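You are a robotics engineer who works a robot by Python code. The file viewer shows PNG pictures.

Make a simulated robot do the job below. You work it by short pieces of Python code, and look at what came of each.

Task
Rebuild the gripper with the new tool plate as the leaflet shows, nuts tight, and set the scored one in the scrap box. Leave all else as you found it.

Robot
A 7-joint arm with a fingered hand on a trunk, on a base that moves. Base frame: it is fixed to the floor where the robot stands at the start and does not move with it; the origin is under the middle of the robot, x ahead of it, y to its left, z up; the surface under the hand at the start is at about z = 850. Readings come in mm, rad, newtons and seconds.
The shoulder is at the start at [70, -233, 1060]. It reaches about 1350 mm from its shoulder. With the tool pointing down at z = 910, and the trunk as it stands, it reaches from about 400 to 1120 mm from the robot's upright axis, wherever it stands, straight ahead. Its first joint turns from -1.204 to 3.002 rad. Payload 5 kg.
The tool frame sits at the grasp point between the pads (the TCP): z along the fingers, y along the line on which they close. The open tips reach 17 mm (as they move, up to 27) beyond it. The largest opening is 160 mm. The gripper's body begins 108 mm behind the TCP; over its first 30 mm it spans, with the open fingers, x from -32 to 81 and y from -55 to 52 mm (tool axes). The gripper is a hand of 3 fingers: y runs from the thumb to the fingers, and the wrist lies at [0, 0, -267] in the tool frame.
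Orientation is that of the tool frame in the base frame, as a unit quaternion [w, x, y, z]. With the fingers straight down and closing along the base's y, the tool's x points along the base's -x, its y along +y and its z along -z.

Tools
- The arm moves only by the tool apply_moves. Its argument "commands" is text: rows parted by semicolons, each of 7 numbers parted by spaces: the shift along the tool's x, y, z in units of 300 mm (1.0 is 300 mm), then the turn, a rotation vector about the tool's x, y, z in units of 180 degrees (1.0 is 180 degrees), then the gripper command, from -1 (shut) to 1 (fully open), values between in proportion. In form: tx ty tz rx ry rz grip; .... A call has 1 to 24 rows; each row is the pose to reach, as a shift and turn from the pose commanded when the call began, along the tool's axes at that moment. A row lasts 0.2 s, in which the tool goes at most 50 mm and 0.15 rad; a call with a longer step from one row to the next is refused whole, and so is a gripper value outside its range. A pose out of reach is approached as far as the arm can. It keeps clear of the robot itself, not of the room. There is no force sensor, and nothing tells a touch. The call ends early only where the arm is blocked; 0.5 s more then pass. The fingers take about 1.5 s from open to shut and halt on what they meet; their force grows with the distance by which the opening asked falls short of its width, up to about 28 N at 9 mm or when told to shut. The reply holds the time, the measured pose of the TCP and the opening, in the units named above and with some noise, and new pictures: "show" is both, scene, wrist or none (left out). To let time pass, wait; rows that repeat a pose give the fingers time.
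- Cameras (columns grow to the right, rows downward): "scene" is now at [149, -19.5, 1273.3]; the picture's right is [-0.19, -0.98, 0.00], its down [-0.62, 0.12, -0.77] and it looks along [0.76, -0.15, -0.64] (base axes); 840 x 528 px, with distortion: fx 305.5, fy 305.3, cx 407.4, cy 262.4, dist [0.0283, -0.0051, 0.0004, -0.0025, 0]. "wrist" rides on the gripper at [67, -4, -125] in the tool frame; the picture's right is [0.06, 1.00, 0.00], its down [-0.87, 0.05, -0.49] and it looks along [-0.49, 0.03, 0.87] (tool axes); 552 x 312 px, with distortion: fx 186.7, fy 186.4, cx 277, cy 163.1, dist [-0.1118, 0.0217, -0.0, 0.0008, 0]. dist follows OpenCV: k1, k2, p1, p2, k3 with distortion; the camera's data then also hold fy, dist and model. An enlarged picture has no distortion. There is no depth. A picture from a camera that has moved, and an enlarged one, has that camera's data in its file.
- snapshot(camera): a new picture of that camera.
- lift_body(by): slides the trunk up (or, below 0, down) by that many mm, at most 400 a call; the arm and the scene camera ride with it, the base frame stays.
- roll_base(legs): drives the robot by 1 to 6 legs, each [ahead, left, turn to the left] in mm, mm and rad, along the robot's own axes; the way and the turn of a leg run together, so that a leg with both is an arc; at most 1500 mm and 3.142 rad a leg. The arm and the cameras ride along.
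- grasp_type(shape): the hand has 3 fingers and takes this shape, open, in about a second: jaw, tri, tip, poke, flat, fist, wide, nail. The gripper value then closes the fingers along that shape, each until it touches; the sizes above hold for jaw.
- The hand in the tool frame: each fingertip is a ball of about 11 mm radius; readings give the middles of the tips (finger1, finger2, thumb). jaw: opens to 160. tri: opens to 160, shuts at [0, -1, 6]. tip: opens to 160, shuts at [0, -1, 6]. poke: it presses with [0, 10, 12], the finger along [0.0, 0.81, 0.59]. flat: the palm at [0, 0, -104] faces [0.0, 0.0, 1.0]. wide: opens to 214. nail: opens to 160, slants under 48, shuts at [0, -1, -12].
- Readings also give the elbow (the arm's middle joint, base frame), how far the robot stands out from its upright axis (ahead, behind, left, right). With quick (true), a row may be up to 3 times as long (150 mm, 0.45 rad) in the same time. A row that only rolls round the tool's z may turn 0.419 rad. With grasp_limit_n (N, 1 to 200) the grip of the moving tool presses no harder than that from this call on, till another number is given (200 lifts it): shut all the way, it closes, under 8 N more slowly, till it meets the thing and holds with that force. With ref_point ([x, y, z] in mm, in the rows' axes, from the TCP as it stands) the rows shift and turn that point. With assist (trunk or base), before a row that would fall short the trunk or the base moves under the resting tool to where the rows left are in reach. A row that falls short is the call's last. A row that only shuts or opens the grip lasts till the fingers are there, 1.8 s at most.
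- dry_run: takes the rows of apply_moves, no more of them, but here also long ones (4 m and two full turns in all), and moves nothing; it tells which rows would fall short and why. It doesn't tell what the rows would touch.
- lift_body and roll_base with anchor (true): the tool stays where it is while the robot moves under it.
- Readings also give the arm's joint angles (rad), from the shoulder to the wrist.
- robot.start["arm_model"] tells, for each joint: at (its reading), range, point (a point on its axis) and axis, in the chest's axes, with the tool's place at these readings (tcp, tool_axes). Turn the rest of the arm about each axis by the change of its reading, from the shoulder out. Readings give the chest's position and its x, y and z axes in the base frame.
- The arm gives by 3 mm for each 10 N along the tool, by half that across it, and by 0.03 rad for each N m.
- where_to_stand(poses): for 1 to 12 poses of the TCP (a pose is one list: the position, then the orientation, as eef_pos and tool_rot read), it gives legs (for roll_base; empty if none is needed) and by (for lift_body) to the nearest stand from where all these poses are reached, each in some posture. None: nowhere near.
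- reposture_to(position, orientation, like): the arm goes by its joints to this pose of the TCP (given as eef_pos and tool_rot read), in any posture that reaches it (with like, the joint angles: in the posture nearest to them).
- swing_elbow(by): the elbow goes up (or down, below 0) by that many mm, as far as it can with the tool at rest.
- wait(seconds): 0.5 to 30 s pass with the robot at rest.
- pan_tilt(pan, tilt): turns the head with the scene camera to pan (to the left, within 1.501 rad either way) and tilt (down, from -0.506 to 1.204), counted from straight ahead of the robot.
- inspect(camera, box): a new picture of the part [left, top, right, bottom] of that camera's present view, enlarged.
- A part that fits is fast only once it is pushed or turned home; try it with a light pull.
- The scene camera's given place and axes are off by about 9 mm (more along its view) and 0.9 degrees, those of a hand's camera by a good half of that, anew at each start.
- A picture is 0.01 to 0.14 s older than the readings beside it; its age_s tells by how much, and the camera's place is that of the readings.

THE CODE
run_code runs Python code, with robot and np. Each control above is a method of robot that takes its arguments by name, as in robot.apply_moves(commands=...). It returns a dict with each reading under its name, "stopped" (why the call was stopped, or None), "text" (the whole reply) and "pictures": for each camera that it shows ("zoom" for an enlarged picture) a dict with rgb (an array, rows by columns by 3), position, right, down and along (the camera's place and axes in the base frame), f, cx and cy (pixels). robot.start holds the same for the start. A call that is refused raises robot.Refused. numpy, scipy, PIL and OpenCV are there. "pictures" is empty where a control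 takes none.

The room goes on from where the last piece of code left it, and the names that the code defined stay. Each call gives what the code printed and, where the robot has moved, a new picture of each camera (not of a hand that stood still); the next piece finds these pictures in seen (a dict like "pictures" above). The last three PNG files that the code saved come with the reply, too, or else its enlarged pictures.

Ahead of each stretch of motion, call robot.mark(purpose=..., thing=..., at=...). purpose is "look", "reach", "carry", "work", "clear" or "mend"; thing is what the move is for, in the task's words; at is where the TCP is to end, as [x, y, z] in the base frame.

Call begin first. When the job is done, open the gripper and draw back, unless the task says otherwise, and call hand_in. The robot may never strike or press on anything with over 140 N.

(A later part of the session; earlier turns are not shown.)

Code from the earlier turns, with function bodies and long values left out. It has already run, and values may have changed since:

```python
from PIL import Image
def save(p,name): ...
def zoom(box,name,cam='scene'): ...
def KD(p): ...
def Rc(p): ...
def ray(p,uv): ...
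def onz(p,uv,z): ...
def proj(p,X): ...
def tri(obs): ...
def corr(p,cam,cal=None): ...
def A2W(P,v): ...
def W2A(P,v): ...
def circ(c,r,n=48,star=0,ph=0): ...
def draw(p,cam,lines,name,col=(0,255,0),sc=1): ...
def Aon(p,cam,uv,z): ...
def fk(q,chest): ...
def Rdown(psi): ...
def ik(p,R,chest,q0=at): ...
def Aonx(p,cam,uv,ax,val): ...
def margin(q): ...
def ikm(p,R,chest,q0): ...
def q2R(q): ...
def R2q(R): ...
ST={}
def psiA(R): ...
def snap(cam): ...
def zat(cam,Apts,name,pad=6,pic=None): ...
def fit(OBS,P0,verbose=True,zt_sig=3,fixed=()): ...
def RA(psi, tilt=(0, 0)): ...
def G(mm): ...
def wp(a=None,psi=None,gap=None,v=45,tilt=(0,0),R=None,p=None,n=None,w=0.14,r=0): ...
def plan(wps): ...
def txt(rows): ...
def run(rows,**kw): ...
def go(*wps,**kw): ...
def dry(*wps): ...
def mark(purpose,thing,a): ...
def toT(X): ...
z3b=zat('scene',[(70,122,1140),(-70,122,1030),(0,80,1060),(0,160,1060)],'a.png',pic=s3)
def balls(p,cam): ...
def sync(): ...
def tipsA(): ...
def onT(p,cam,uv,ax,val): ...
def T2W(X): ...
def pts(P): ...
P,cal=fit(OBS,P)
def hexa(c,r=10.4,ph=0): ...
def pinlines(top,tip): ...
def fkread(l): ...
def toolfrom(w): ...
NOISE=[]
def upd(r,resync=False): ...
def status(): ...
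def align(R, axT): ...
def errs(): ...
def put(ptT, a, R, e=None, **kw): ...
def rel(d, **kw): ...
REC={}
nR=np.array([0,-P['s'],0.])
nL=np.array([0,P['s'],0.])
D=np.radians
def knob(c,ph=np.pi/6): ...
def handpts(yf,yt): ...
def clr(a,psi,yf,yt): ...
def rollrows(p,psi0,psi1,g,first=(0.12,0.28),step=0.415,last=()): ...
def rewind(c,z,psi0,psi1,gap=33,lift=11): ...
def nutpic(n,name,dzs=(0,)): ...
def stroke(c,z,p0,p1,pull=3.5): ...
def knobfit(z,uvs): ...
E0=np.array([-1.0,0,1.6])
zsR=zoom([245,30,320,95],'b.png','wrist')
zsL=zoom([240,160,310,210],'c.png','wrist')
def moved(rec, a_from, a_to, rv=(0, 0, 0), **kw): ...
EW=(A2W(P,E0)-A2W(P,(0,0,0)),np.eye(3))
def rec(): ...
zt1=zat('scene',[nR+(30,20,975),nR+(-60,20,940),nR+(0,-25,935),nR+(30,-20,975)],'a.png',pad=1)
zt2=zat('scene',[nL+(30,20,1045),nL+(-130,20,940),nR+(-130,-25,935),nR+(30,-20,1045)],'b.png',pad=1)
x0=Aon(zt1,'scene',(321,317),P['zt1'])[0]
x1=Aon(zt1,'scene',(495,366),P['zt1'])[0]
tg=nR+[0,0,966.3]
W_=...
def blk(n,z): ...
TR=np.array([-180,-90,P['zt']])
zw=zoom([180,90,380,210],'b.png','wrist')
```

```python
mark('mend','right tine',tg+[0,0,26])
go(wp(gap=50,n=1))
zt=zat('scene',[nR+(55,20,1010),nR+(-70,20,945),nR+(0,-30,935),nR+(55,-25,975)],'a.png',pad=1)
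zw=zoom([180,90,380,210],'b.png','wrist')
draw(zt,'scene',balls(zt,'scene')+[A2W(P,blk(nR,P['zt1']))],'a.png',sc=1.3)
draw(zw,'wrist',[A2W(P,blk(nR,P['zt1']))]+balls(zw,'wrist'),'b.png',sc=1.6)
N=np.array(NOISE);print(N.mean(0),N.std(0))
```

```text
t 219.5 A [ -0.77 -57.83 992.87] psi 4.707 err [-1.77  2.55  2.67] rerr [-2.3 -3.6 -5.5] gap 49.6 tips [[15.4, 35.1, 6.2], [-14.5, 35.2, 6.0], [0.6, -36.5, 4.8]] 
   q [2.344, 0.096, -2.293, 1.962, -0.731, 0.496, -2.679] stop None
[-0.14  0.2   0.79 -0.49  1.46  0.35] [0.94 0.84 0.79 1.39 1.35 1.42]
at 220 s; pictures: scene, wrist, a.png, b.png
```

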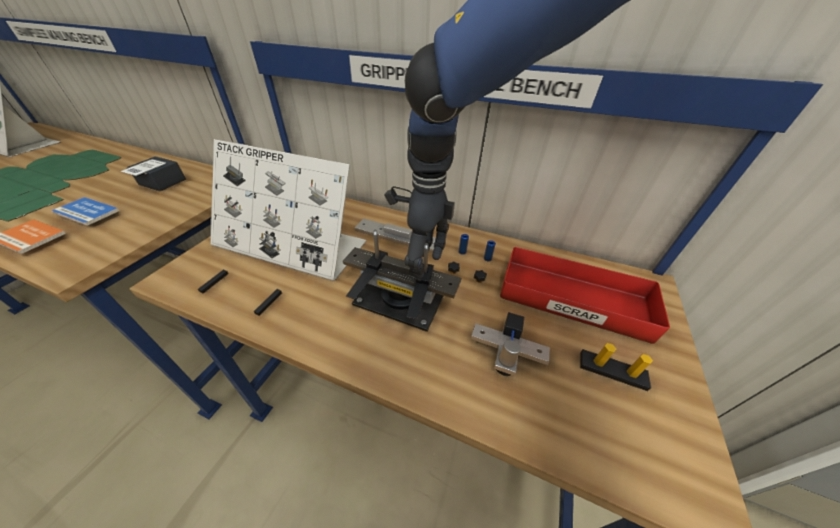

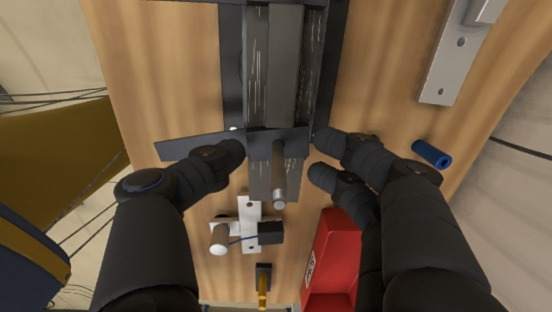

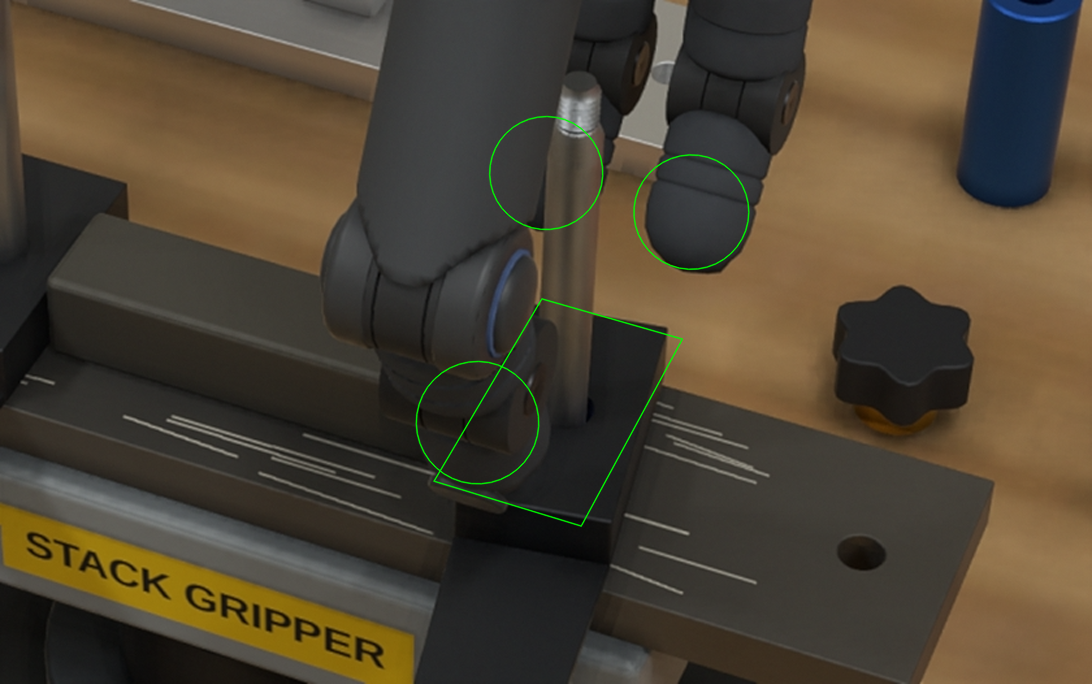

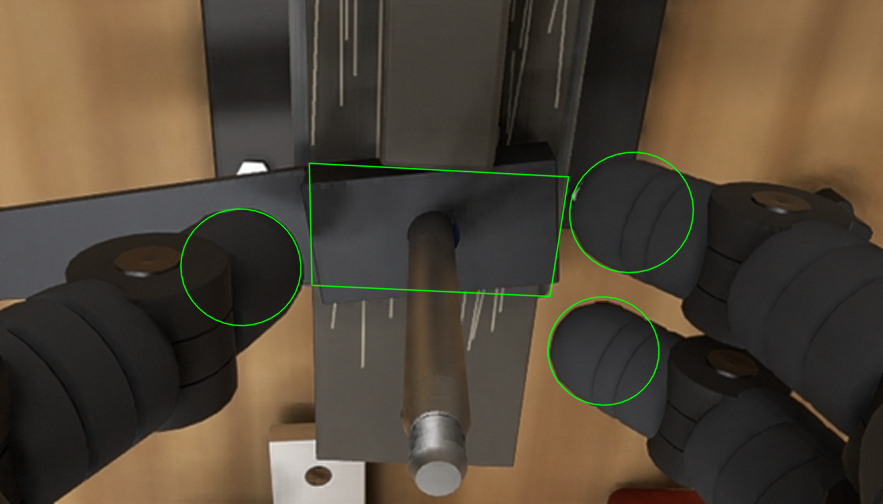

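```python
zb=zat('scene',[nL+(-20,20,960),nL+(-130,20,945),nR+(-130,-45,940),nR+(-20,-25,960)],'a.png',pad=1)
ze=zat('scene',[(-250,260,850),(-250,-40,850),(-270,100,810),(-170,100,850)],'b.png',pad=1)
for p_,ps_ in [((-280,40,852),180),((-280,150,852),180),((-280,-20,852),180),((-66,-60,950),180)]:
    q,e=ikm(A2W(P,p_),RA(D(ps_)),np.array([-167,-2.3,1230.]),np.array([2,.2,-1.9,1.9,-1.05,.4,-1.])); print(p_,q,round(margin(q),2),round(e,2))
```

```text
(-280, 40, 852) [ 1.91 -0.16 -1.88  2.12 -1.09  0.11 -0.66] 0.24 0.0
(-280, 150, 852) [ 1.87 -0.3  -1.84  1.86 -1.15  0.17 -0.75] 0.1 0.0
(-280, -20, 852) [ 1.93 -0.09 -1.91  2.25 -1.06  0.06 -0.62] 0.27 0.0
(-66, -60, 950) [ 2.14  0.17 -2.07  2.06 -0.97  0.33 -1.06] 0.45 0.0
at 220 s; pictures: a.png, b.png
```

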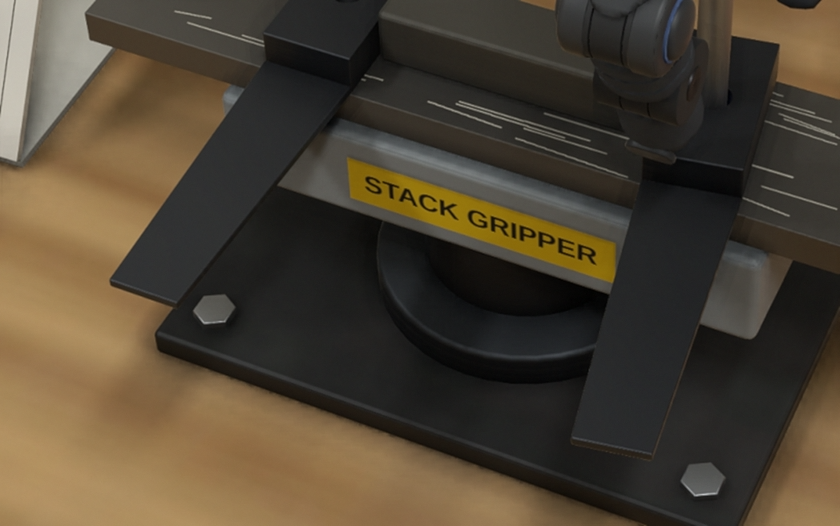

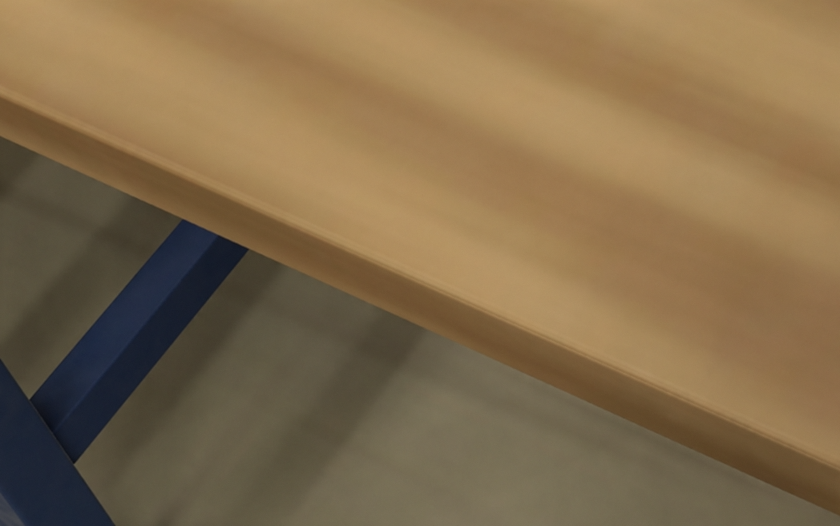

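```python
for z_ in (947,948.1): print(z_,'R tip',Aon(zb,'scene',(571,439),z_),Aon(zb,'scene',(654,453),z_),'L tip',Aon(zb,'scene',(110,281),z_),Aon(zb,'scene',(178,301),z_))
print('tip thick',Aonx(zb,'scene',(572,444),0,Aon(zb,'scene',(571,439),948.1)[0]))
print('R root',Aon(zb,'scene',(641,180),948.8),Aon(zb,'scene',(742,197),948.8),'L root',Aon(zb,'scene',(266,61),948.8),Aon(zb,'scene',(349,86),948.8))
print('edge top',[Aon(ze,'scene',uv,P['zt']).round(1).tolist() for uv in[(0,91),(420,285),(838,465)]])
print('edge lower lip',[Aon(ze,'scene',uv,P['zt']-3).round(1).tolist() for uv in[(0,100),(420,294),(838,476)]])
print('bottom',Aonx(ze,'scene',(420,325),0,-250))
ze2=zat('scene',[(-240,40,850),(-240,0,850),(-260,20,810)],'b.png',pad=1)
```

```text
947 R tip [-123.7   -68.78  947.  ] [-119.24  -90.47  947.  ] L tip [-124.5   71.6  947. ] [-123.32   50.36  947.  ]
948.1 R tip [-124.5   -69.12  948.1 ] [-120.04  -90.76  948.1 ] L tip [-125.29   70.95  948.1 ] [-124.12   49.75  948.1 ]
tip thick [-124.5   -69.41  946.15]
R root [-30.07 -50.35 948.8 ] [-24.73 -79.77 948.8 ] L root [-28.92  74.86 948.8 ] [-28.66  46.25 948.8 ]
edge top [[-249.6, 264.6, 850.1], [-251.7, 99.8, 850.1], [-250.3, -40.3, 850.1]]
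edge lower lip [[-251.1, 264.5, 847.1], [-253.0, 99.7, 847.1], [-251.9, -40.9, 847.1]]
bottom [-250.    109.8   816.65]
at 220 s; pictures: b.png
```

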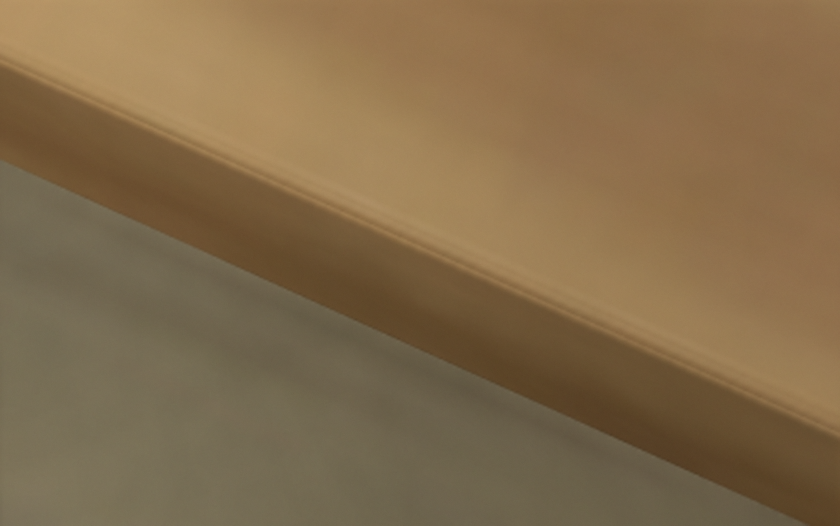

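```python
axB=np.array([0,-np.sin(D(2)),np.cos(D(2))]); cB=np.array([0,-0.5,5.2])
def bladept(n,yaw,z,x=-66): return n+np.array([x*np.cos(yaw),x*np.sin(yaw),z])
def Rb(yaw): return align(RA(np.pi+yaw),axB)
yR=D(9.0); nRt=nR+[0,-0.2,0]
mark('reach','right tine',bladept(nRt,yR,951))
go(wp((-3,-112,995),v=26,r=20),wp((-62,-95,990),D(215),r=15),put(cB,bladept(nRt,yR,968),Rb(yR),EW,gap=46),put(cB,bladept(nRt,yR,946.0),Rb(yR),EW,v=9))
print(tipsA())
zt=zat('scene',[nR+(30,50,990),nR+(-130,40,945),nR+(-100,-60,935),nR+(20,-50,975)],'a.png',pad=1)
zw=zoom([190,40,370,220],'b.png','wrist')
draw(zt,'scene',balls(zt,'scene'),'a.png')
```

```text
t 223.2 A [-65.1  -70.24 951.89] psi 3.293 err [-0.96  0.68  2.28] rerr [-3.8 -4.5 -5. ] gap 45.6 tips [[14.6, 34.1, 6.8], [-15.0, 33.9, 6.7], [0.0, -34.9, 5.4]] 
   q [2.232, 0.122, -2.152, 2.077, -0.89, 0.368, -1.182] stop None
[[ -45.44 -101.97  946.49]
 [ -74.73 -106.25  946.47]
 [ -70.32  -35.98  945.12]]
at 223 s; pictures: scene, wrist, b.png, a.png
```

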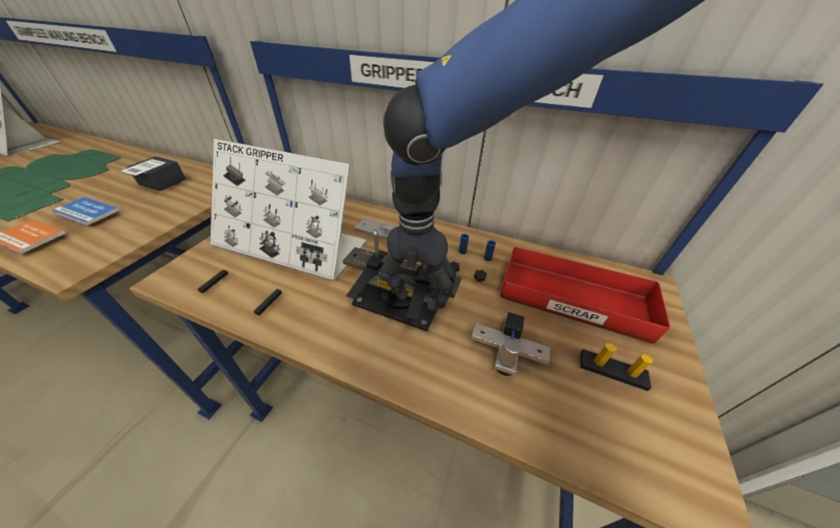

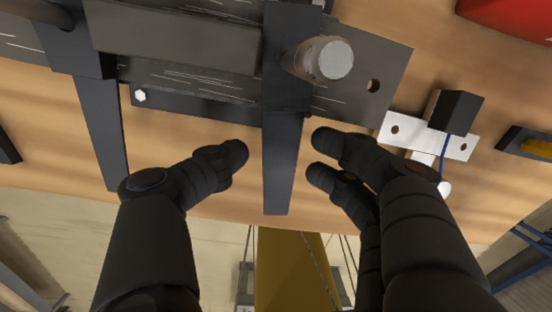

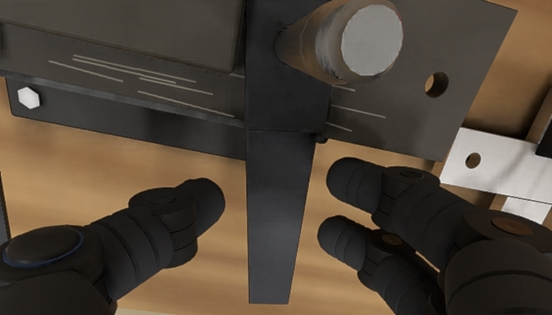

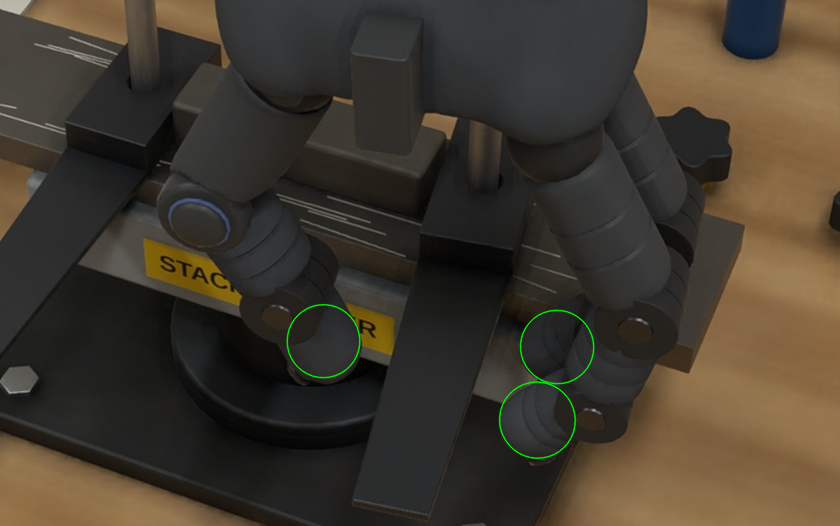

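```python
go(wp(gap=0,n=1),wp(n=1)); print(tipsA())
REC['tR0']=rec()
zw0=zoom([190,40,370,220],'c.png','wrist')
hR_=nRt+[0,0,P['zp1']]
mark('carry','right tine',(-280,-20,856))
go(moved(REC['tR0'],hR_,hR_+[0,0,8],(0,0,D(-3)),n=2),moved(REC['tR0'],hR_,hR_+[0,0,26],(0,0,D(-6)),n=2))
zt=zat('scene',[nR+(30,50,1010),nR+(-130,40,945),nR+(-100,-60,935),nR+(20,-50,975)],'a.png',pad=1)
zw=zoom([190,40,370,220],'b.png','wrist')
```

```text
t 225.1 A [-67.04 -69.11 945.17] psi 3.294 err [-2.91  1.8  -4.45] rerr [-2.9 -1.5 -4.3] gap 15.1 tips [[15.8, 12.5, 3.1], [-14.6, 10.1, 2.0], [0.0, -12.2, 1.1]] 
   q [2.227, 0.12, -2.155, 2.079, -0.887, 0.361, -1.18] stop None
[[-49.51 -79.17 942.56]
 [-79.93 -81.38 943.54]
 [-68.89 -57.1  943.61]]
t 226.4 A [-67.51 -65.52 954.37] psi 3.194 err [ -2.61  -1.37 -21.24] rerr [14.7  3.3 -0.5] gap 6.1 tips [[15.1, 18.4, 7.8], [-15.2, 16.2, 7.1], [-0.1, -13.1, 4.2]] 
   q [2.225, 0.138, -2.129, 2.082, -0.897, 0.368, -1.08] stop None
at 226 s; pictures: scene, wrist, c.png, a.png, b.png
```

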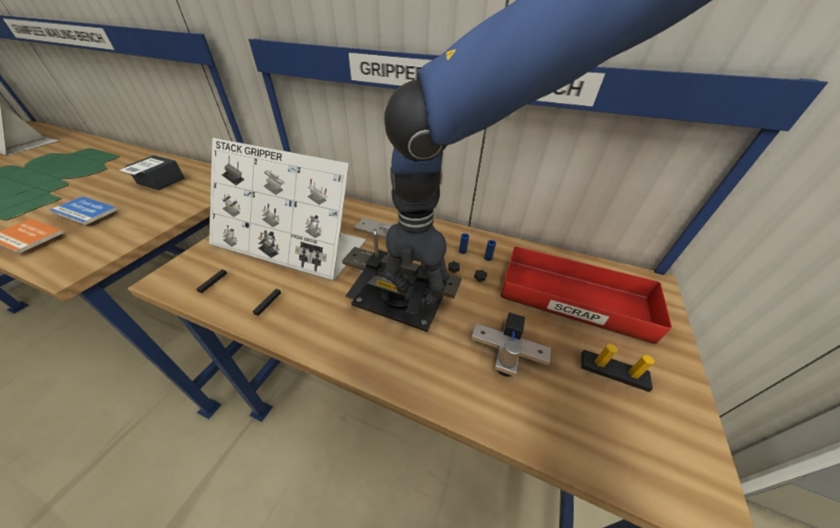

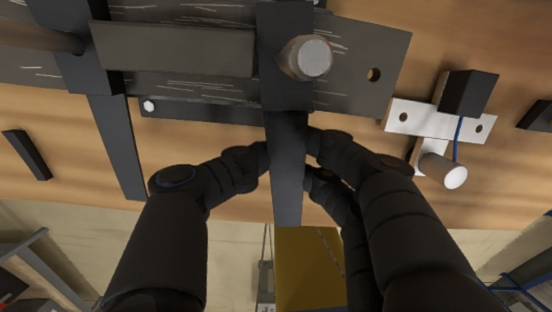

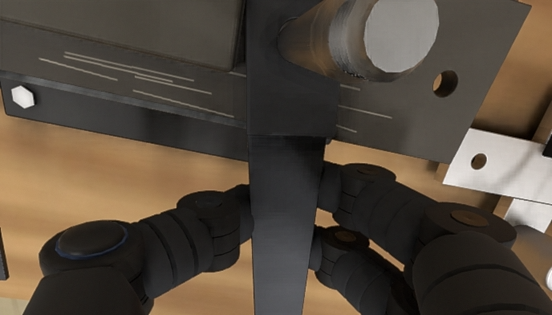

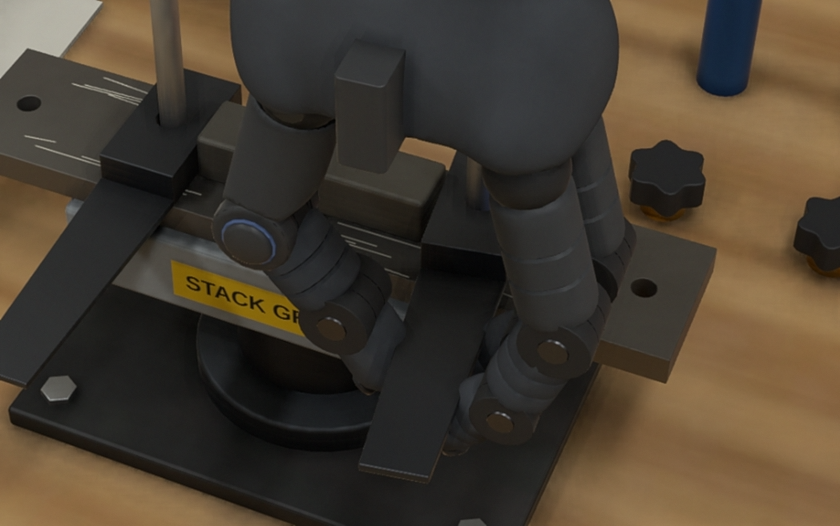

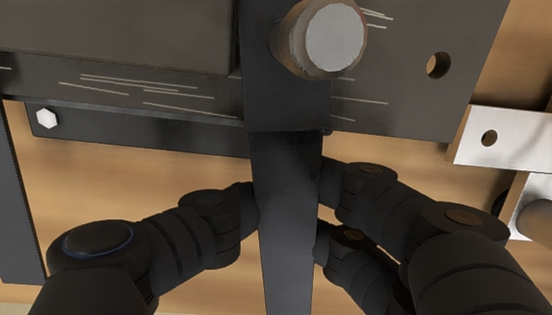

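```python
mark('mend','right tine',(-66,-61,941))
go(put(cB,bladept(nRt,D(2),948),Rb(D(2)),EW,n=2),put(cB,bladept(nRt,D(0.5),937),Rb(D(0.5)),EW,n=2))
go(wp(gap=50,n=1))
zt=zat('scene',[nR+(30,50,990),nR+(-130,40,945),nR+(-100,-60,935),nR+(20,-50,975)],'a.png',pad=1)
zw=zoom([190,20,370,220],'b.png','wrist')
def bladeL(n,yaw=0):
    c,s=np.cos(yaw),np.sin(yaw); Q=np.array([[c,-s,0],[s,c,0],[0,0,1]])
    return [A2W(P,n+np.array(l)@Q.T) for l in ([(-28.4,14.6,948.8),(-124.4,10.7,947.4),(-124.4,-10.7,947.4),(-28.4,-14.6,948.8)],blk(np.zeros(3),P['zt1']))]
draw(zt,'scene',bladeL(nRt)+bladeL(nL)+balls(zt,'scene'),'c.png')
```

```text
t 227.7 A [-67.03 -60.22 941.05] psi 3.148 err [-2.03  0.96  0.43] rerr [ 4.1 -0.4 -2. ] gap 6.4 tips [[14.9, 8.6, 2.6], [-15.1, 5.7, 2.1], [0.6, -4.1, 0.2]] 
   q [2.201, 0.113, -2.14, 2.059, -0.897, 0.356, -1.037] stop None
t 229.4 A [-65.65 -59.06 942.22] psi 3.148 err [-0.66  2.11  1.61] rerr [-1.2  0.  -2.4] gap 50.1 tips [[14.8, 35.5, 6.3], [-15.2, 35.6, 6.0], [0.2, -36.3, 4.8]] 
   q [2.203, 0.112, -2.142, 2.056, -0.901, 0.363, -1.04] stop None
at 229 s; pictures: scene, wrist, a.png, b.png, c.png
```

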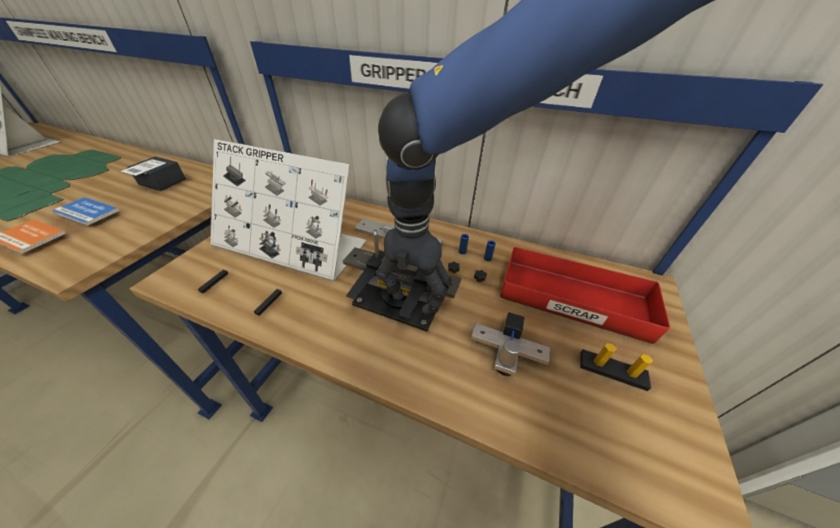

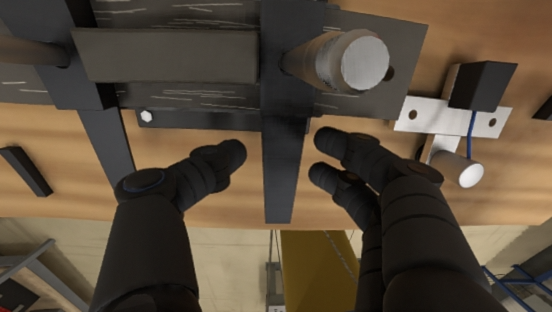

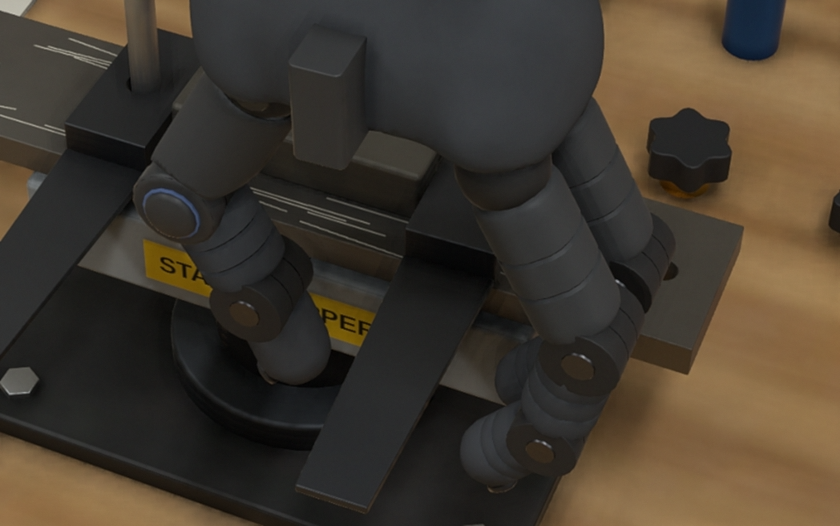

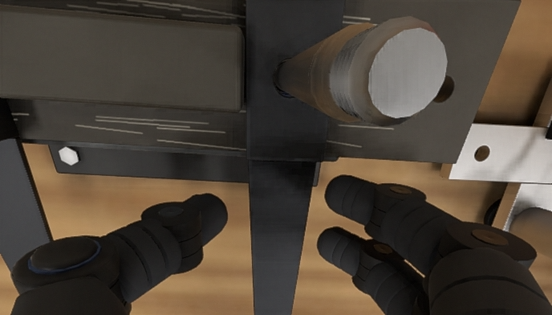

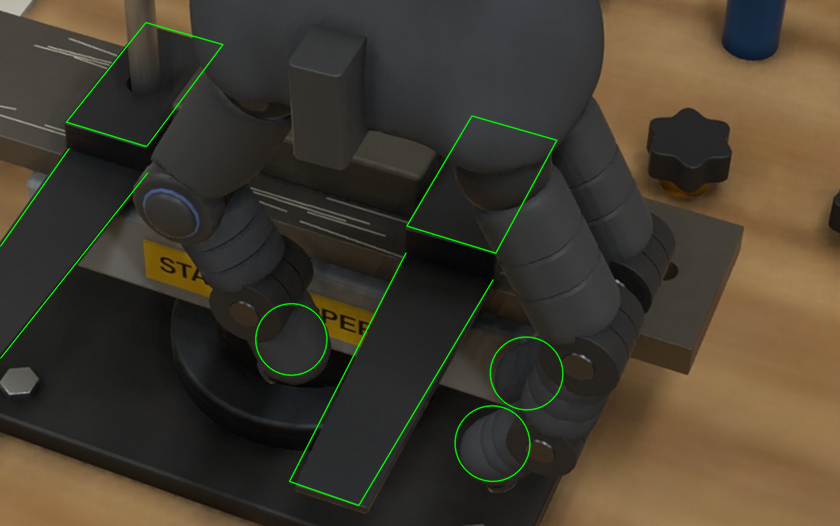

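```python
yR=D(1.0)
def Rt(yaw,lean=2.0): return RA(D(270)+yaw,(0,D(lean)))   # rear (fingers) down
thT=np.array([0,-38.,4.6])   # thumb centre when shut on the block
def thumbpt(n,yaw,z): return n+np.array([-37.6*np.cos(yaw),-37.6*np.sin(yaw),z])
mark('mend','right tine',nR+[0,0,964])
go(rel((0,0,45),v=23),wp((-60,-100,1000),D(225),gap=64,r=15),wp((-5,-112,998),R=Rt(yR),gap=70,r=12),put(thT,thumbpt(nRt,yR,985),Rt(yR),EW,v=22,r=6),put(thT,thumbpt(nRt,yR,964),Rt(yR),EW,v=8))
print(tipsA())
zt=zat('scene',[nR+(55,20,990),nR+(-130,20,935),nR+(-100,-30,935),nR+(55,-25,975)],'a.png',pad=1)
zw=zoom([190,100,370,200],'b.png','wrist')
draw(zt,'scene',bladeL(nRt,yR)+balls(zt,'scene'),'a.png')
def cmdballs(): 
    Pc=ST['cp']+EW[0]; return [Pc+ST['cR']@np.array(t) for t in ST['r']['fingertips']]
draw(zw,'wrist',[T2W([(15,25,11),(15,45,11)]),T2W([(-15,25,11),(-15,45,11)]),T2W([(0,-25,11),(0,-45,11)])],'b.png',sc=1.6)
```

```text
t 233.8 A [  2.05 -60.67 968.62] psi 4.727 err [ 0.52 -0.4   2.95] rerr [-6.3 -4.  -2.5] gap 68.9 tips [[14.6, 44.2, 6.0], [-15.2, 44.8, 5.8], [0.3, -45.5, 4.8]] 
   q [2.306, 0.094, -2.309, 1.948, -0.717, 0.497, -2.71] stop None
[[ 45.82 -45.46 961.17]
 [ 46.88 -75.24 961.52]
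 [-43.57 -61.07 965.23]]
at 234 s; pictures: scene, wrist, a.png, b.png
```

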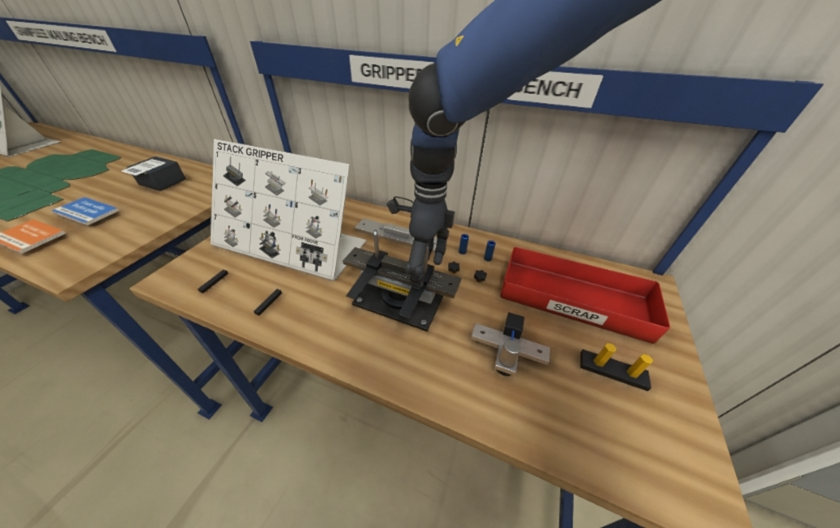

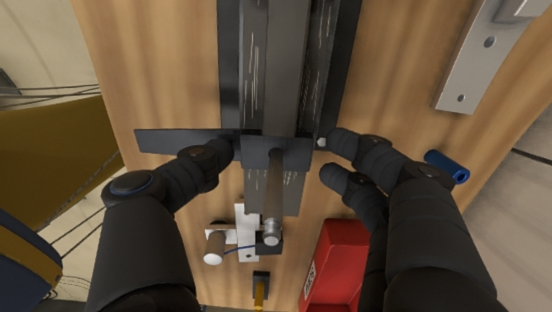

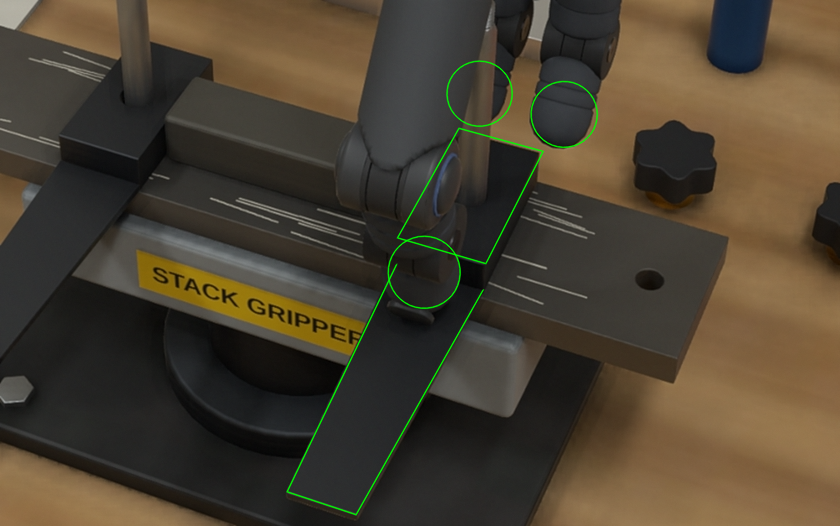

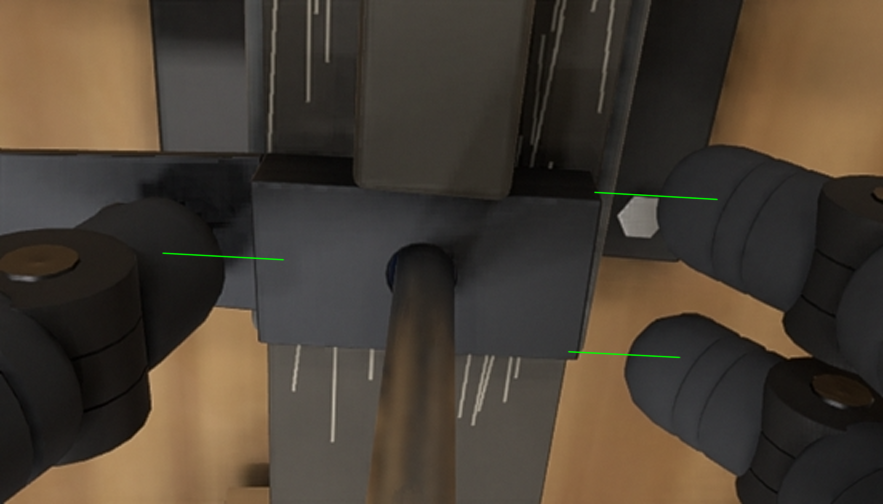

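```python
go(rel((-0.3,0,-5.3),gap=62,n=2))
print(tipsA())
zt=zat('scene',[nR+(55,20,990),nR+(-130,20,935),nR+(-100,-30,935),nR+(55,-25,975)],'a.png',pad=1)
draw(zt,'scene',bladeL(nRt,yR),'a.png')
zw=zoom([190,100,370,200],'b.png','wrist')
zt2=zat('scene',[nR+(-10,20,975),nR+(-70,20,945),nR+(-60,-20,940)],'c.png',pad=1)
```

```text
t 234.6 A [  0.53 -60.06 964.9 ] psi 4.727 err [-0.71  0.21  4.53] rerr [-4.5  4.  -3. ] gap 55.7 tips [[15.0, 37.3, 5.2], [-15.4, 37.0, 6.0], [0.4, -38.0, 3.4]] 
   q [2.299, 0.094, -2.311, 1.946, -0.716, 0.496, -2.712] stop None
[[ 37.38 -44.55 958.19]
 [ 37.48 -74.96 957.52]
 [-37.58 -60.22 962.98]]
at 235 s; pictures: scene, wrist, a.png, b.png, c.png
```

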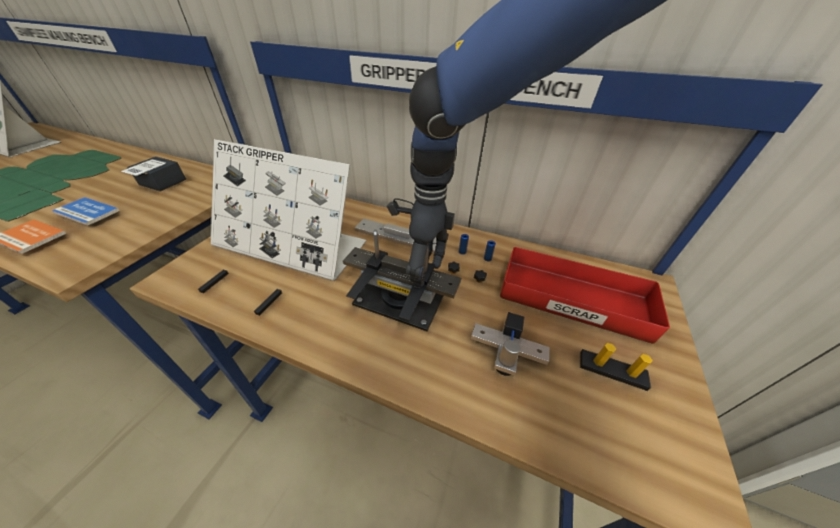

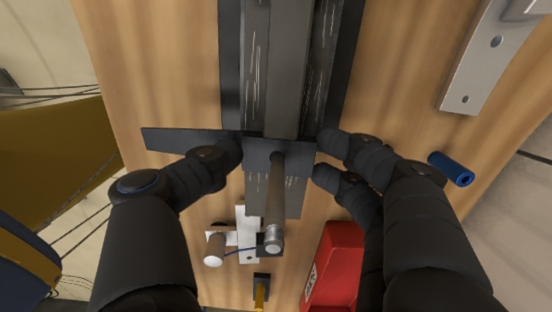

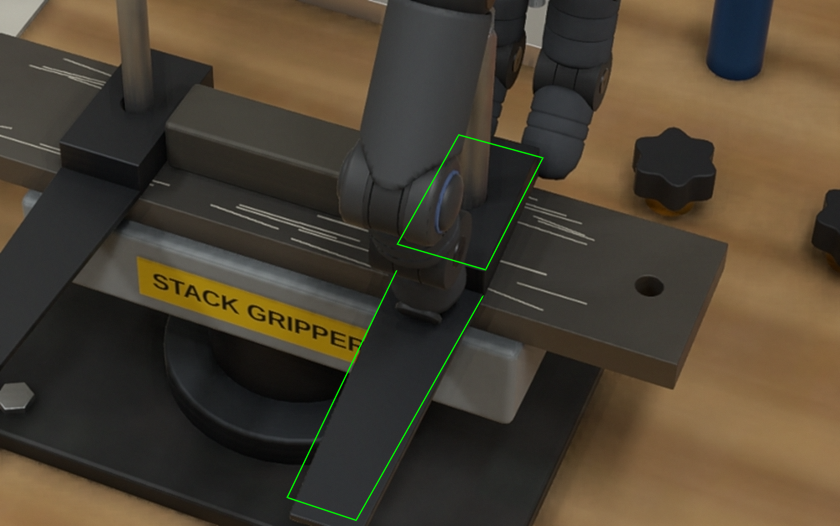

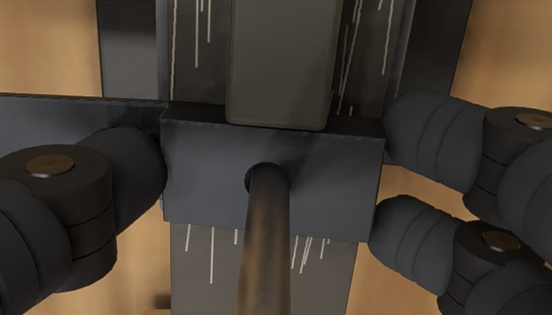

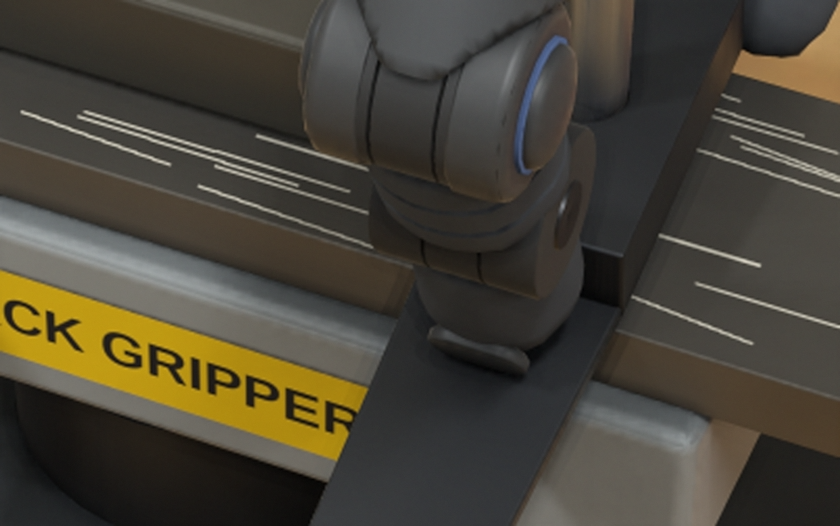

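```python
go(rel((0,0,1.8),n=1),wp(gap=0,n=1),wp(n=1),grasp_limit_n=12); print(tipsA())
REC['tR0']=rec()
zt=zat('scene',[nR+(55,20,990),nR+(-130,20,925),nR+(-100,-30,925),nR+(55,-25,975)],'c.png',pad=1)
draw(zt,'scene',bladeL(nRt,yR),'c.png')
go(rel((0,0,10),n=3)); print(tipsA())
zt=zat('scene',[nR+(55,20,990),nR+(-130,20,925),nR+(-100,-30,925),nR+(55,-25,975)],'a.png',pad=1)
draw(zt,'scene',bladeL(nRt+[0,0,10],yR),'a.png')
zw=zoom([190,100,370,200],'b.png','wrist')
```

```text
t 236.2 A [  0.81 -60.63 965.94] psi 4.728 err [-0.42 -0.36  3.77] rerr [-3.6  3.6 -2. ] gap 53.4 tips [[14.8, 34.5, 5.9], [-14.6, 36.5, 5.3], [0.1, -38.6, 4.1]] 
   q [2.299, 0.096, -2.311, 1.944, -0.716, 0.497, -2.712] stop None
[[ 34.83 -45.33 958.67]
 [ 37.3  -74.69 959.28]
 [-37.91 -61.14 963.33]]
t 237.2 A [  0.67 -60.24 972.97] psi 4.728 err [-0.56  0.03  0.8 ] rerr [-5.5 -2.  -1.4] gap 52.6 tips [[14.8, 34.5, 5.9], [-14.6, 36.5, 5.3], [0.1, -38.6, 4.1]] 
   q [2.311, 0.096, -2.304, 1.95, -0.723, 0.503, -2.709] stop None
[[ 34.72 -44.93 965.86]
 [ 37.21 -74.29 966.54]
 [-38.04 -60.78 970.14]]
at 237 s; pictures: scene, wrist, c.png, a.png, b.png
```

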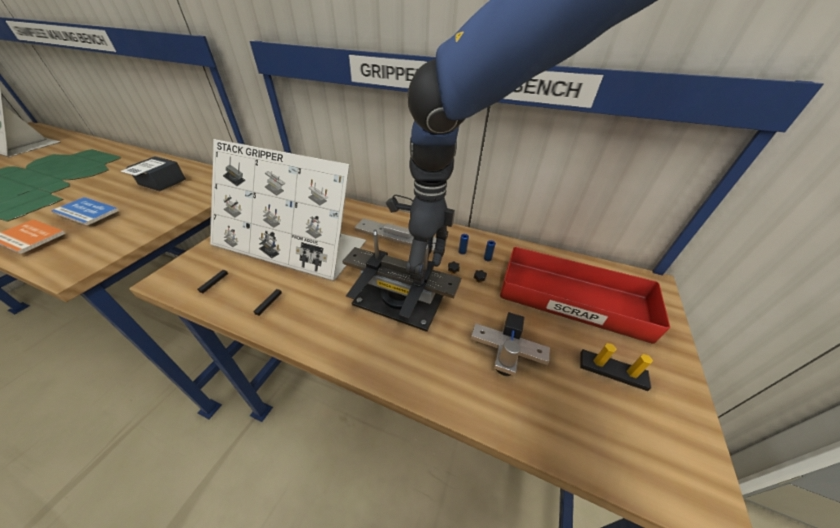

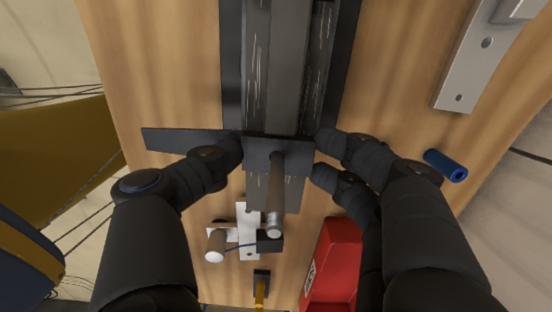

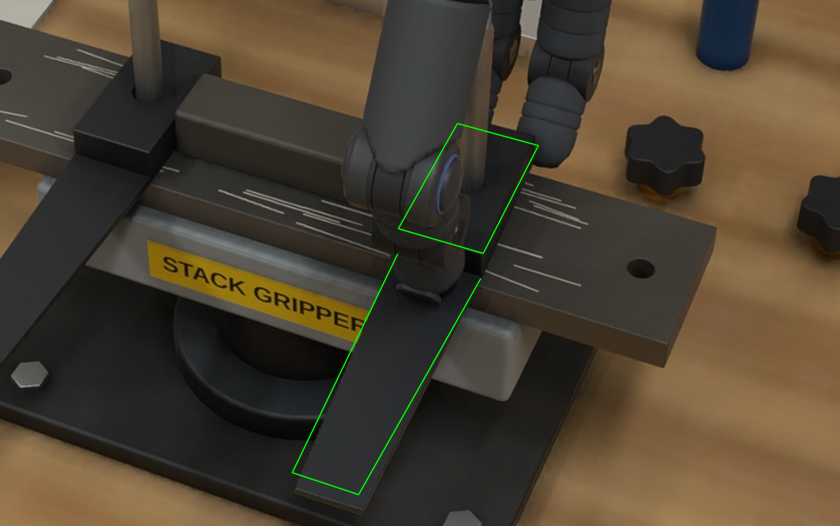

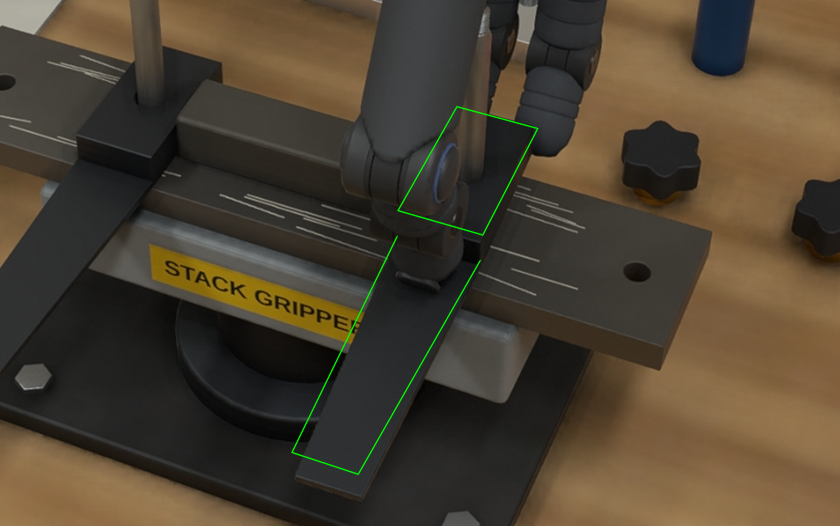

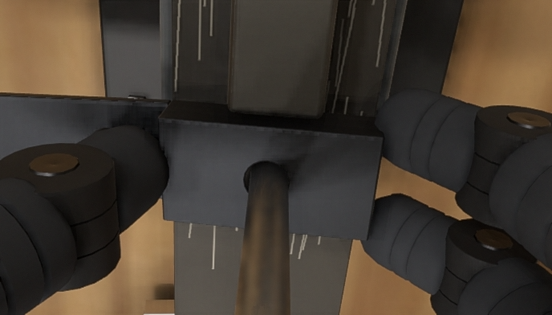

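```python
r1=rec(); hc=nRt+[0,0,P['zp1']+7+2+7.5]
mark('carry','right tine',(-224,-10,870))
go(moved(r1,hc,hc+[0,0,10],(0,D(3.5),0),n=2),moved(r1,hc,hc+[0,0,30],(0,D(4),0),n=2),moved(r1,hc,hc+[0,0,100],(0,D(4),0),v=16))
zt=zat('scene',[nR+(55,20,1090),nR+(-130,20,1025),nR+(-100,-30,1025),nR+(55,-25,1075)],'a.png',pad=1)
draw(zt,'scene',bladeL(nRt+[0,0,109],yR),'a.png')
zw=zoom([130,100,370,200],'b.png','wrist')
```

```text
t 239.5 A [   0.67  -59.46 1073.03] psi 4.728 err [-1.3   0.81  0.97] rerr [ 1.3 -3.7 -2.3] gap 33.0 tips [[15.4, 24.1, 5.3], [-15.4, 25.3, 5.6], [0.3, -27.2, 4.2]] 
   q [2.416, 0.138, -2.267, 1.888, -0.75, 0.724, -2.758] stop None
at 240 s; pictures: scene, wrist, a.png, b.png
```

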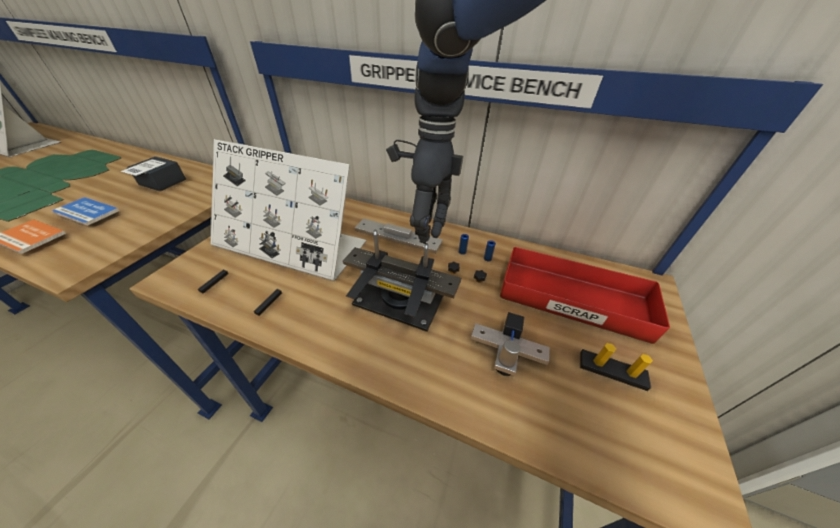

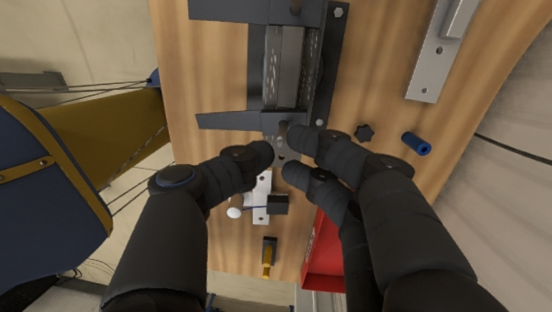

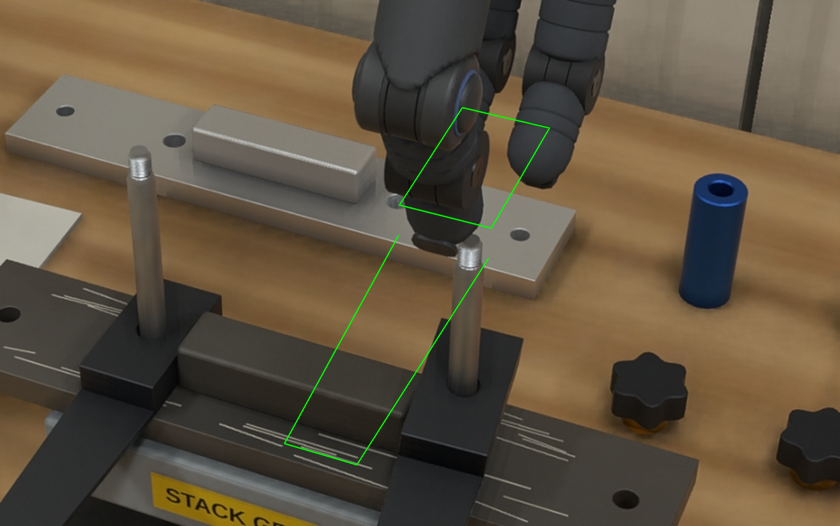

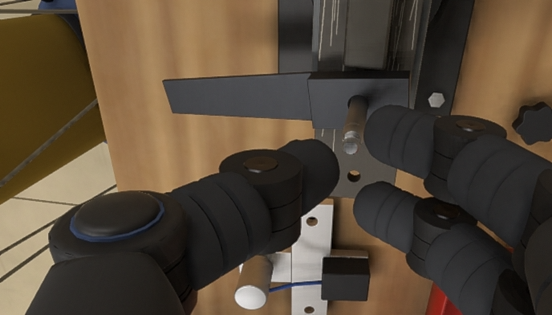

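```python
zt=zat('scene',[nR+(40,30,990),nR+(-130,20,925),nR+(-100,-50,925),nR+(40,-35,975)],'a.png',pad=1)
draw(zt,'scene',bladeL(nRt,D(7)),'c.png')
zt2=zat('scene',[nR+(30,20,975),nR+(-50,20,940),nR+(0,-25,935),nR+(30,-20,975)],'b.png',pad=1)
print(ST['r']['text'])
r=robot.snapshot(camera='wrist'); print(r['text'])
```

```text
time: 239.5
eef_pos: [485.4, 65.2, 1072.7]
tool_rot: [-0.04, 0.778, 0.626, -0.03]
finger_gap: 33.0
shape: jaw
fingertips: [[15.4, 24.1, 5.3], [-15.4, 25.3, 5.6], [0.3, -27.2, 4.2]]
joint angles: [2.416, 0.138, -2.267, 1.888, -0.75, 0.724, -2.758]
elbow: [287.9, -278.2, 1631.9]
joints allow a turn about the tool's z of: [5.934, -0.349]
trunk travel left (down, up): [-620.0, 320.0]
robot x, y, heading: [-171.2, -3.5, 0.006]
stands out: [742.0, 280.0, 280.0, 373.0]
chest position: [-168.5, -3.0, 1229.5]
chest axes: [[1.0, 0.0035, -0.004], [-0.0035, 1.0, 0.0019], [0.004, -0.0019, 1.0]]
head pan, tilt: [0.152, 0.721]
taken
at 240 s; pictures: a.png, c.png, b.png
```

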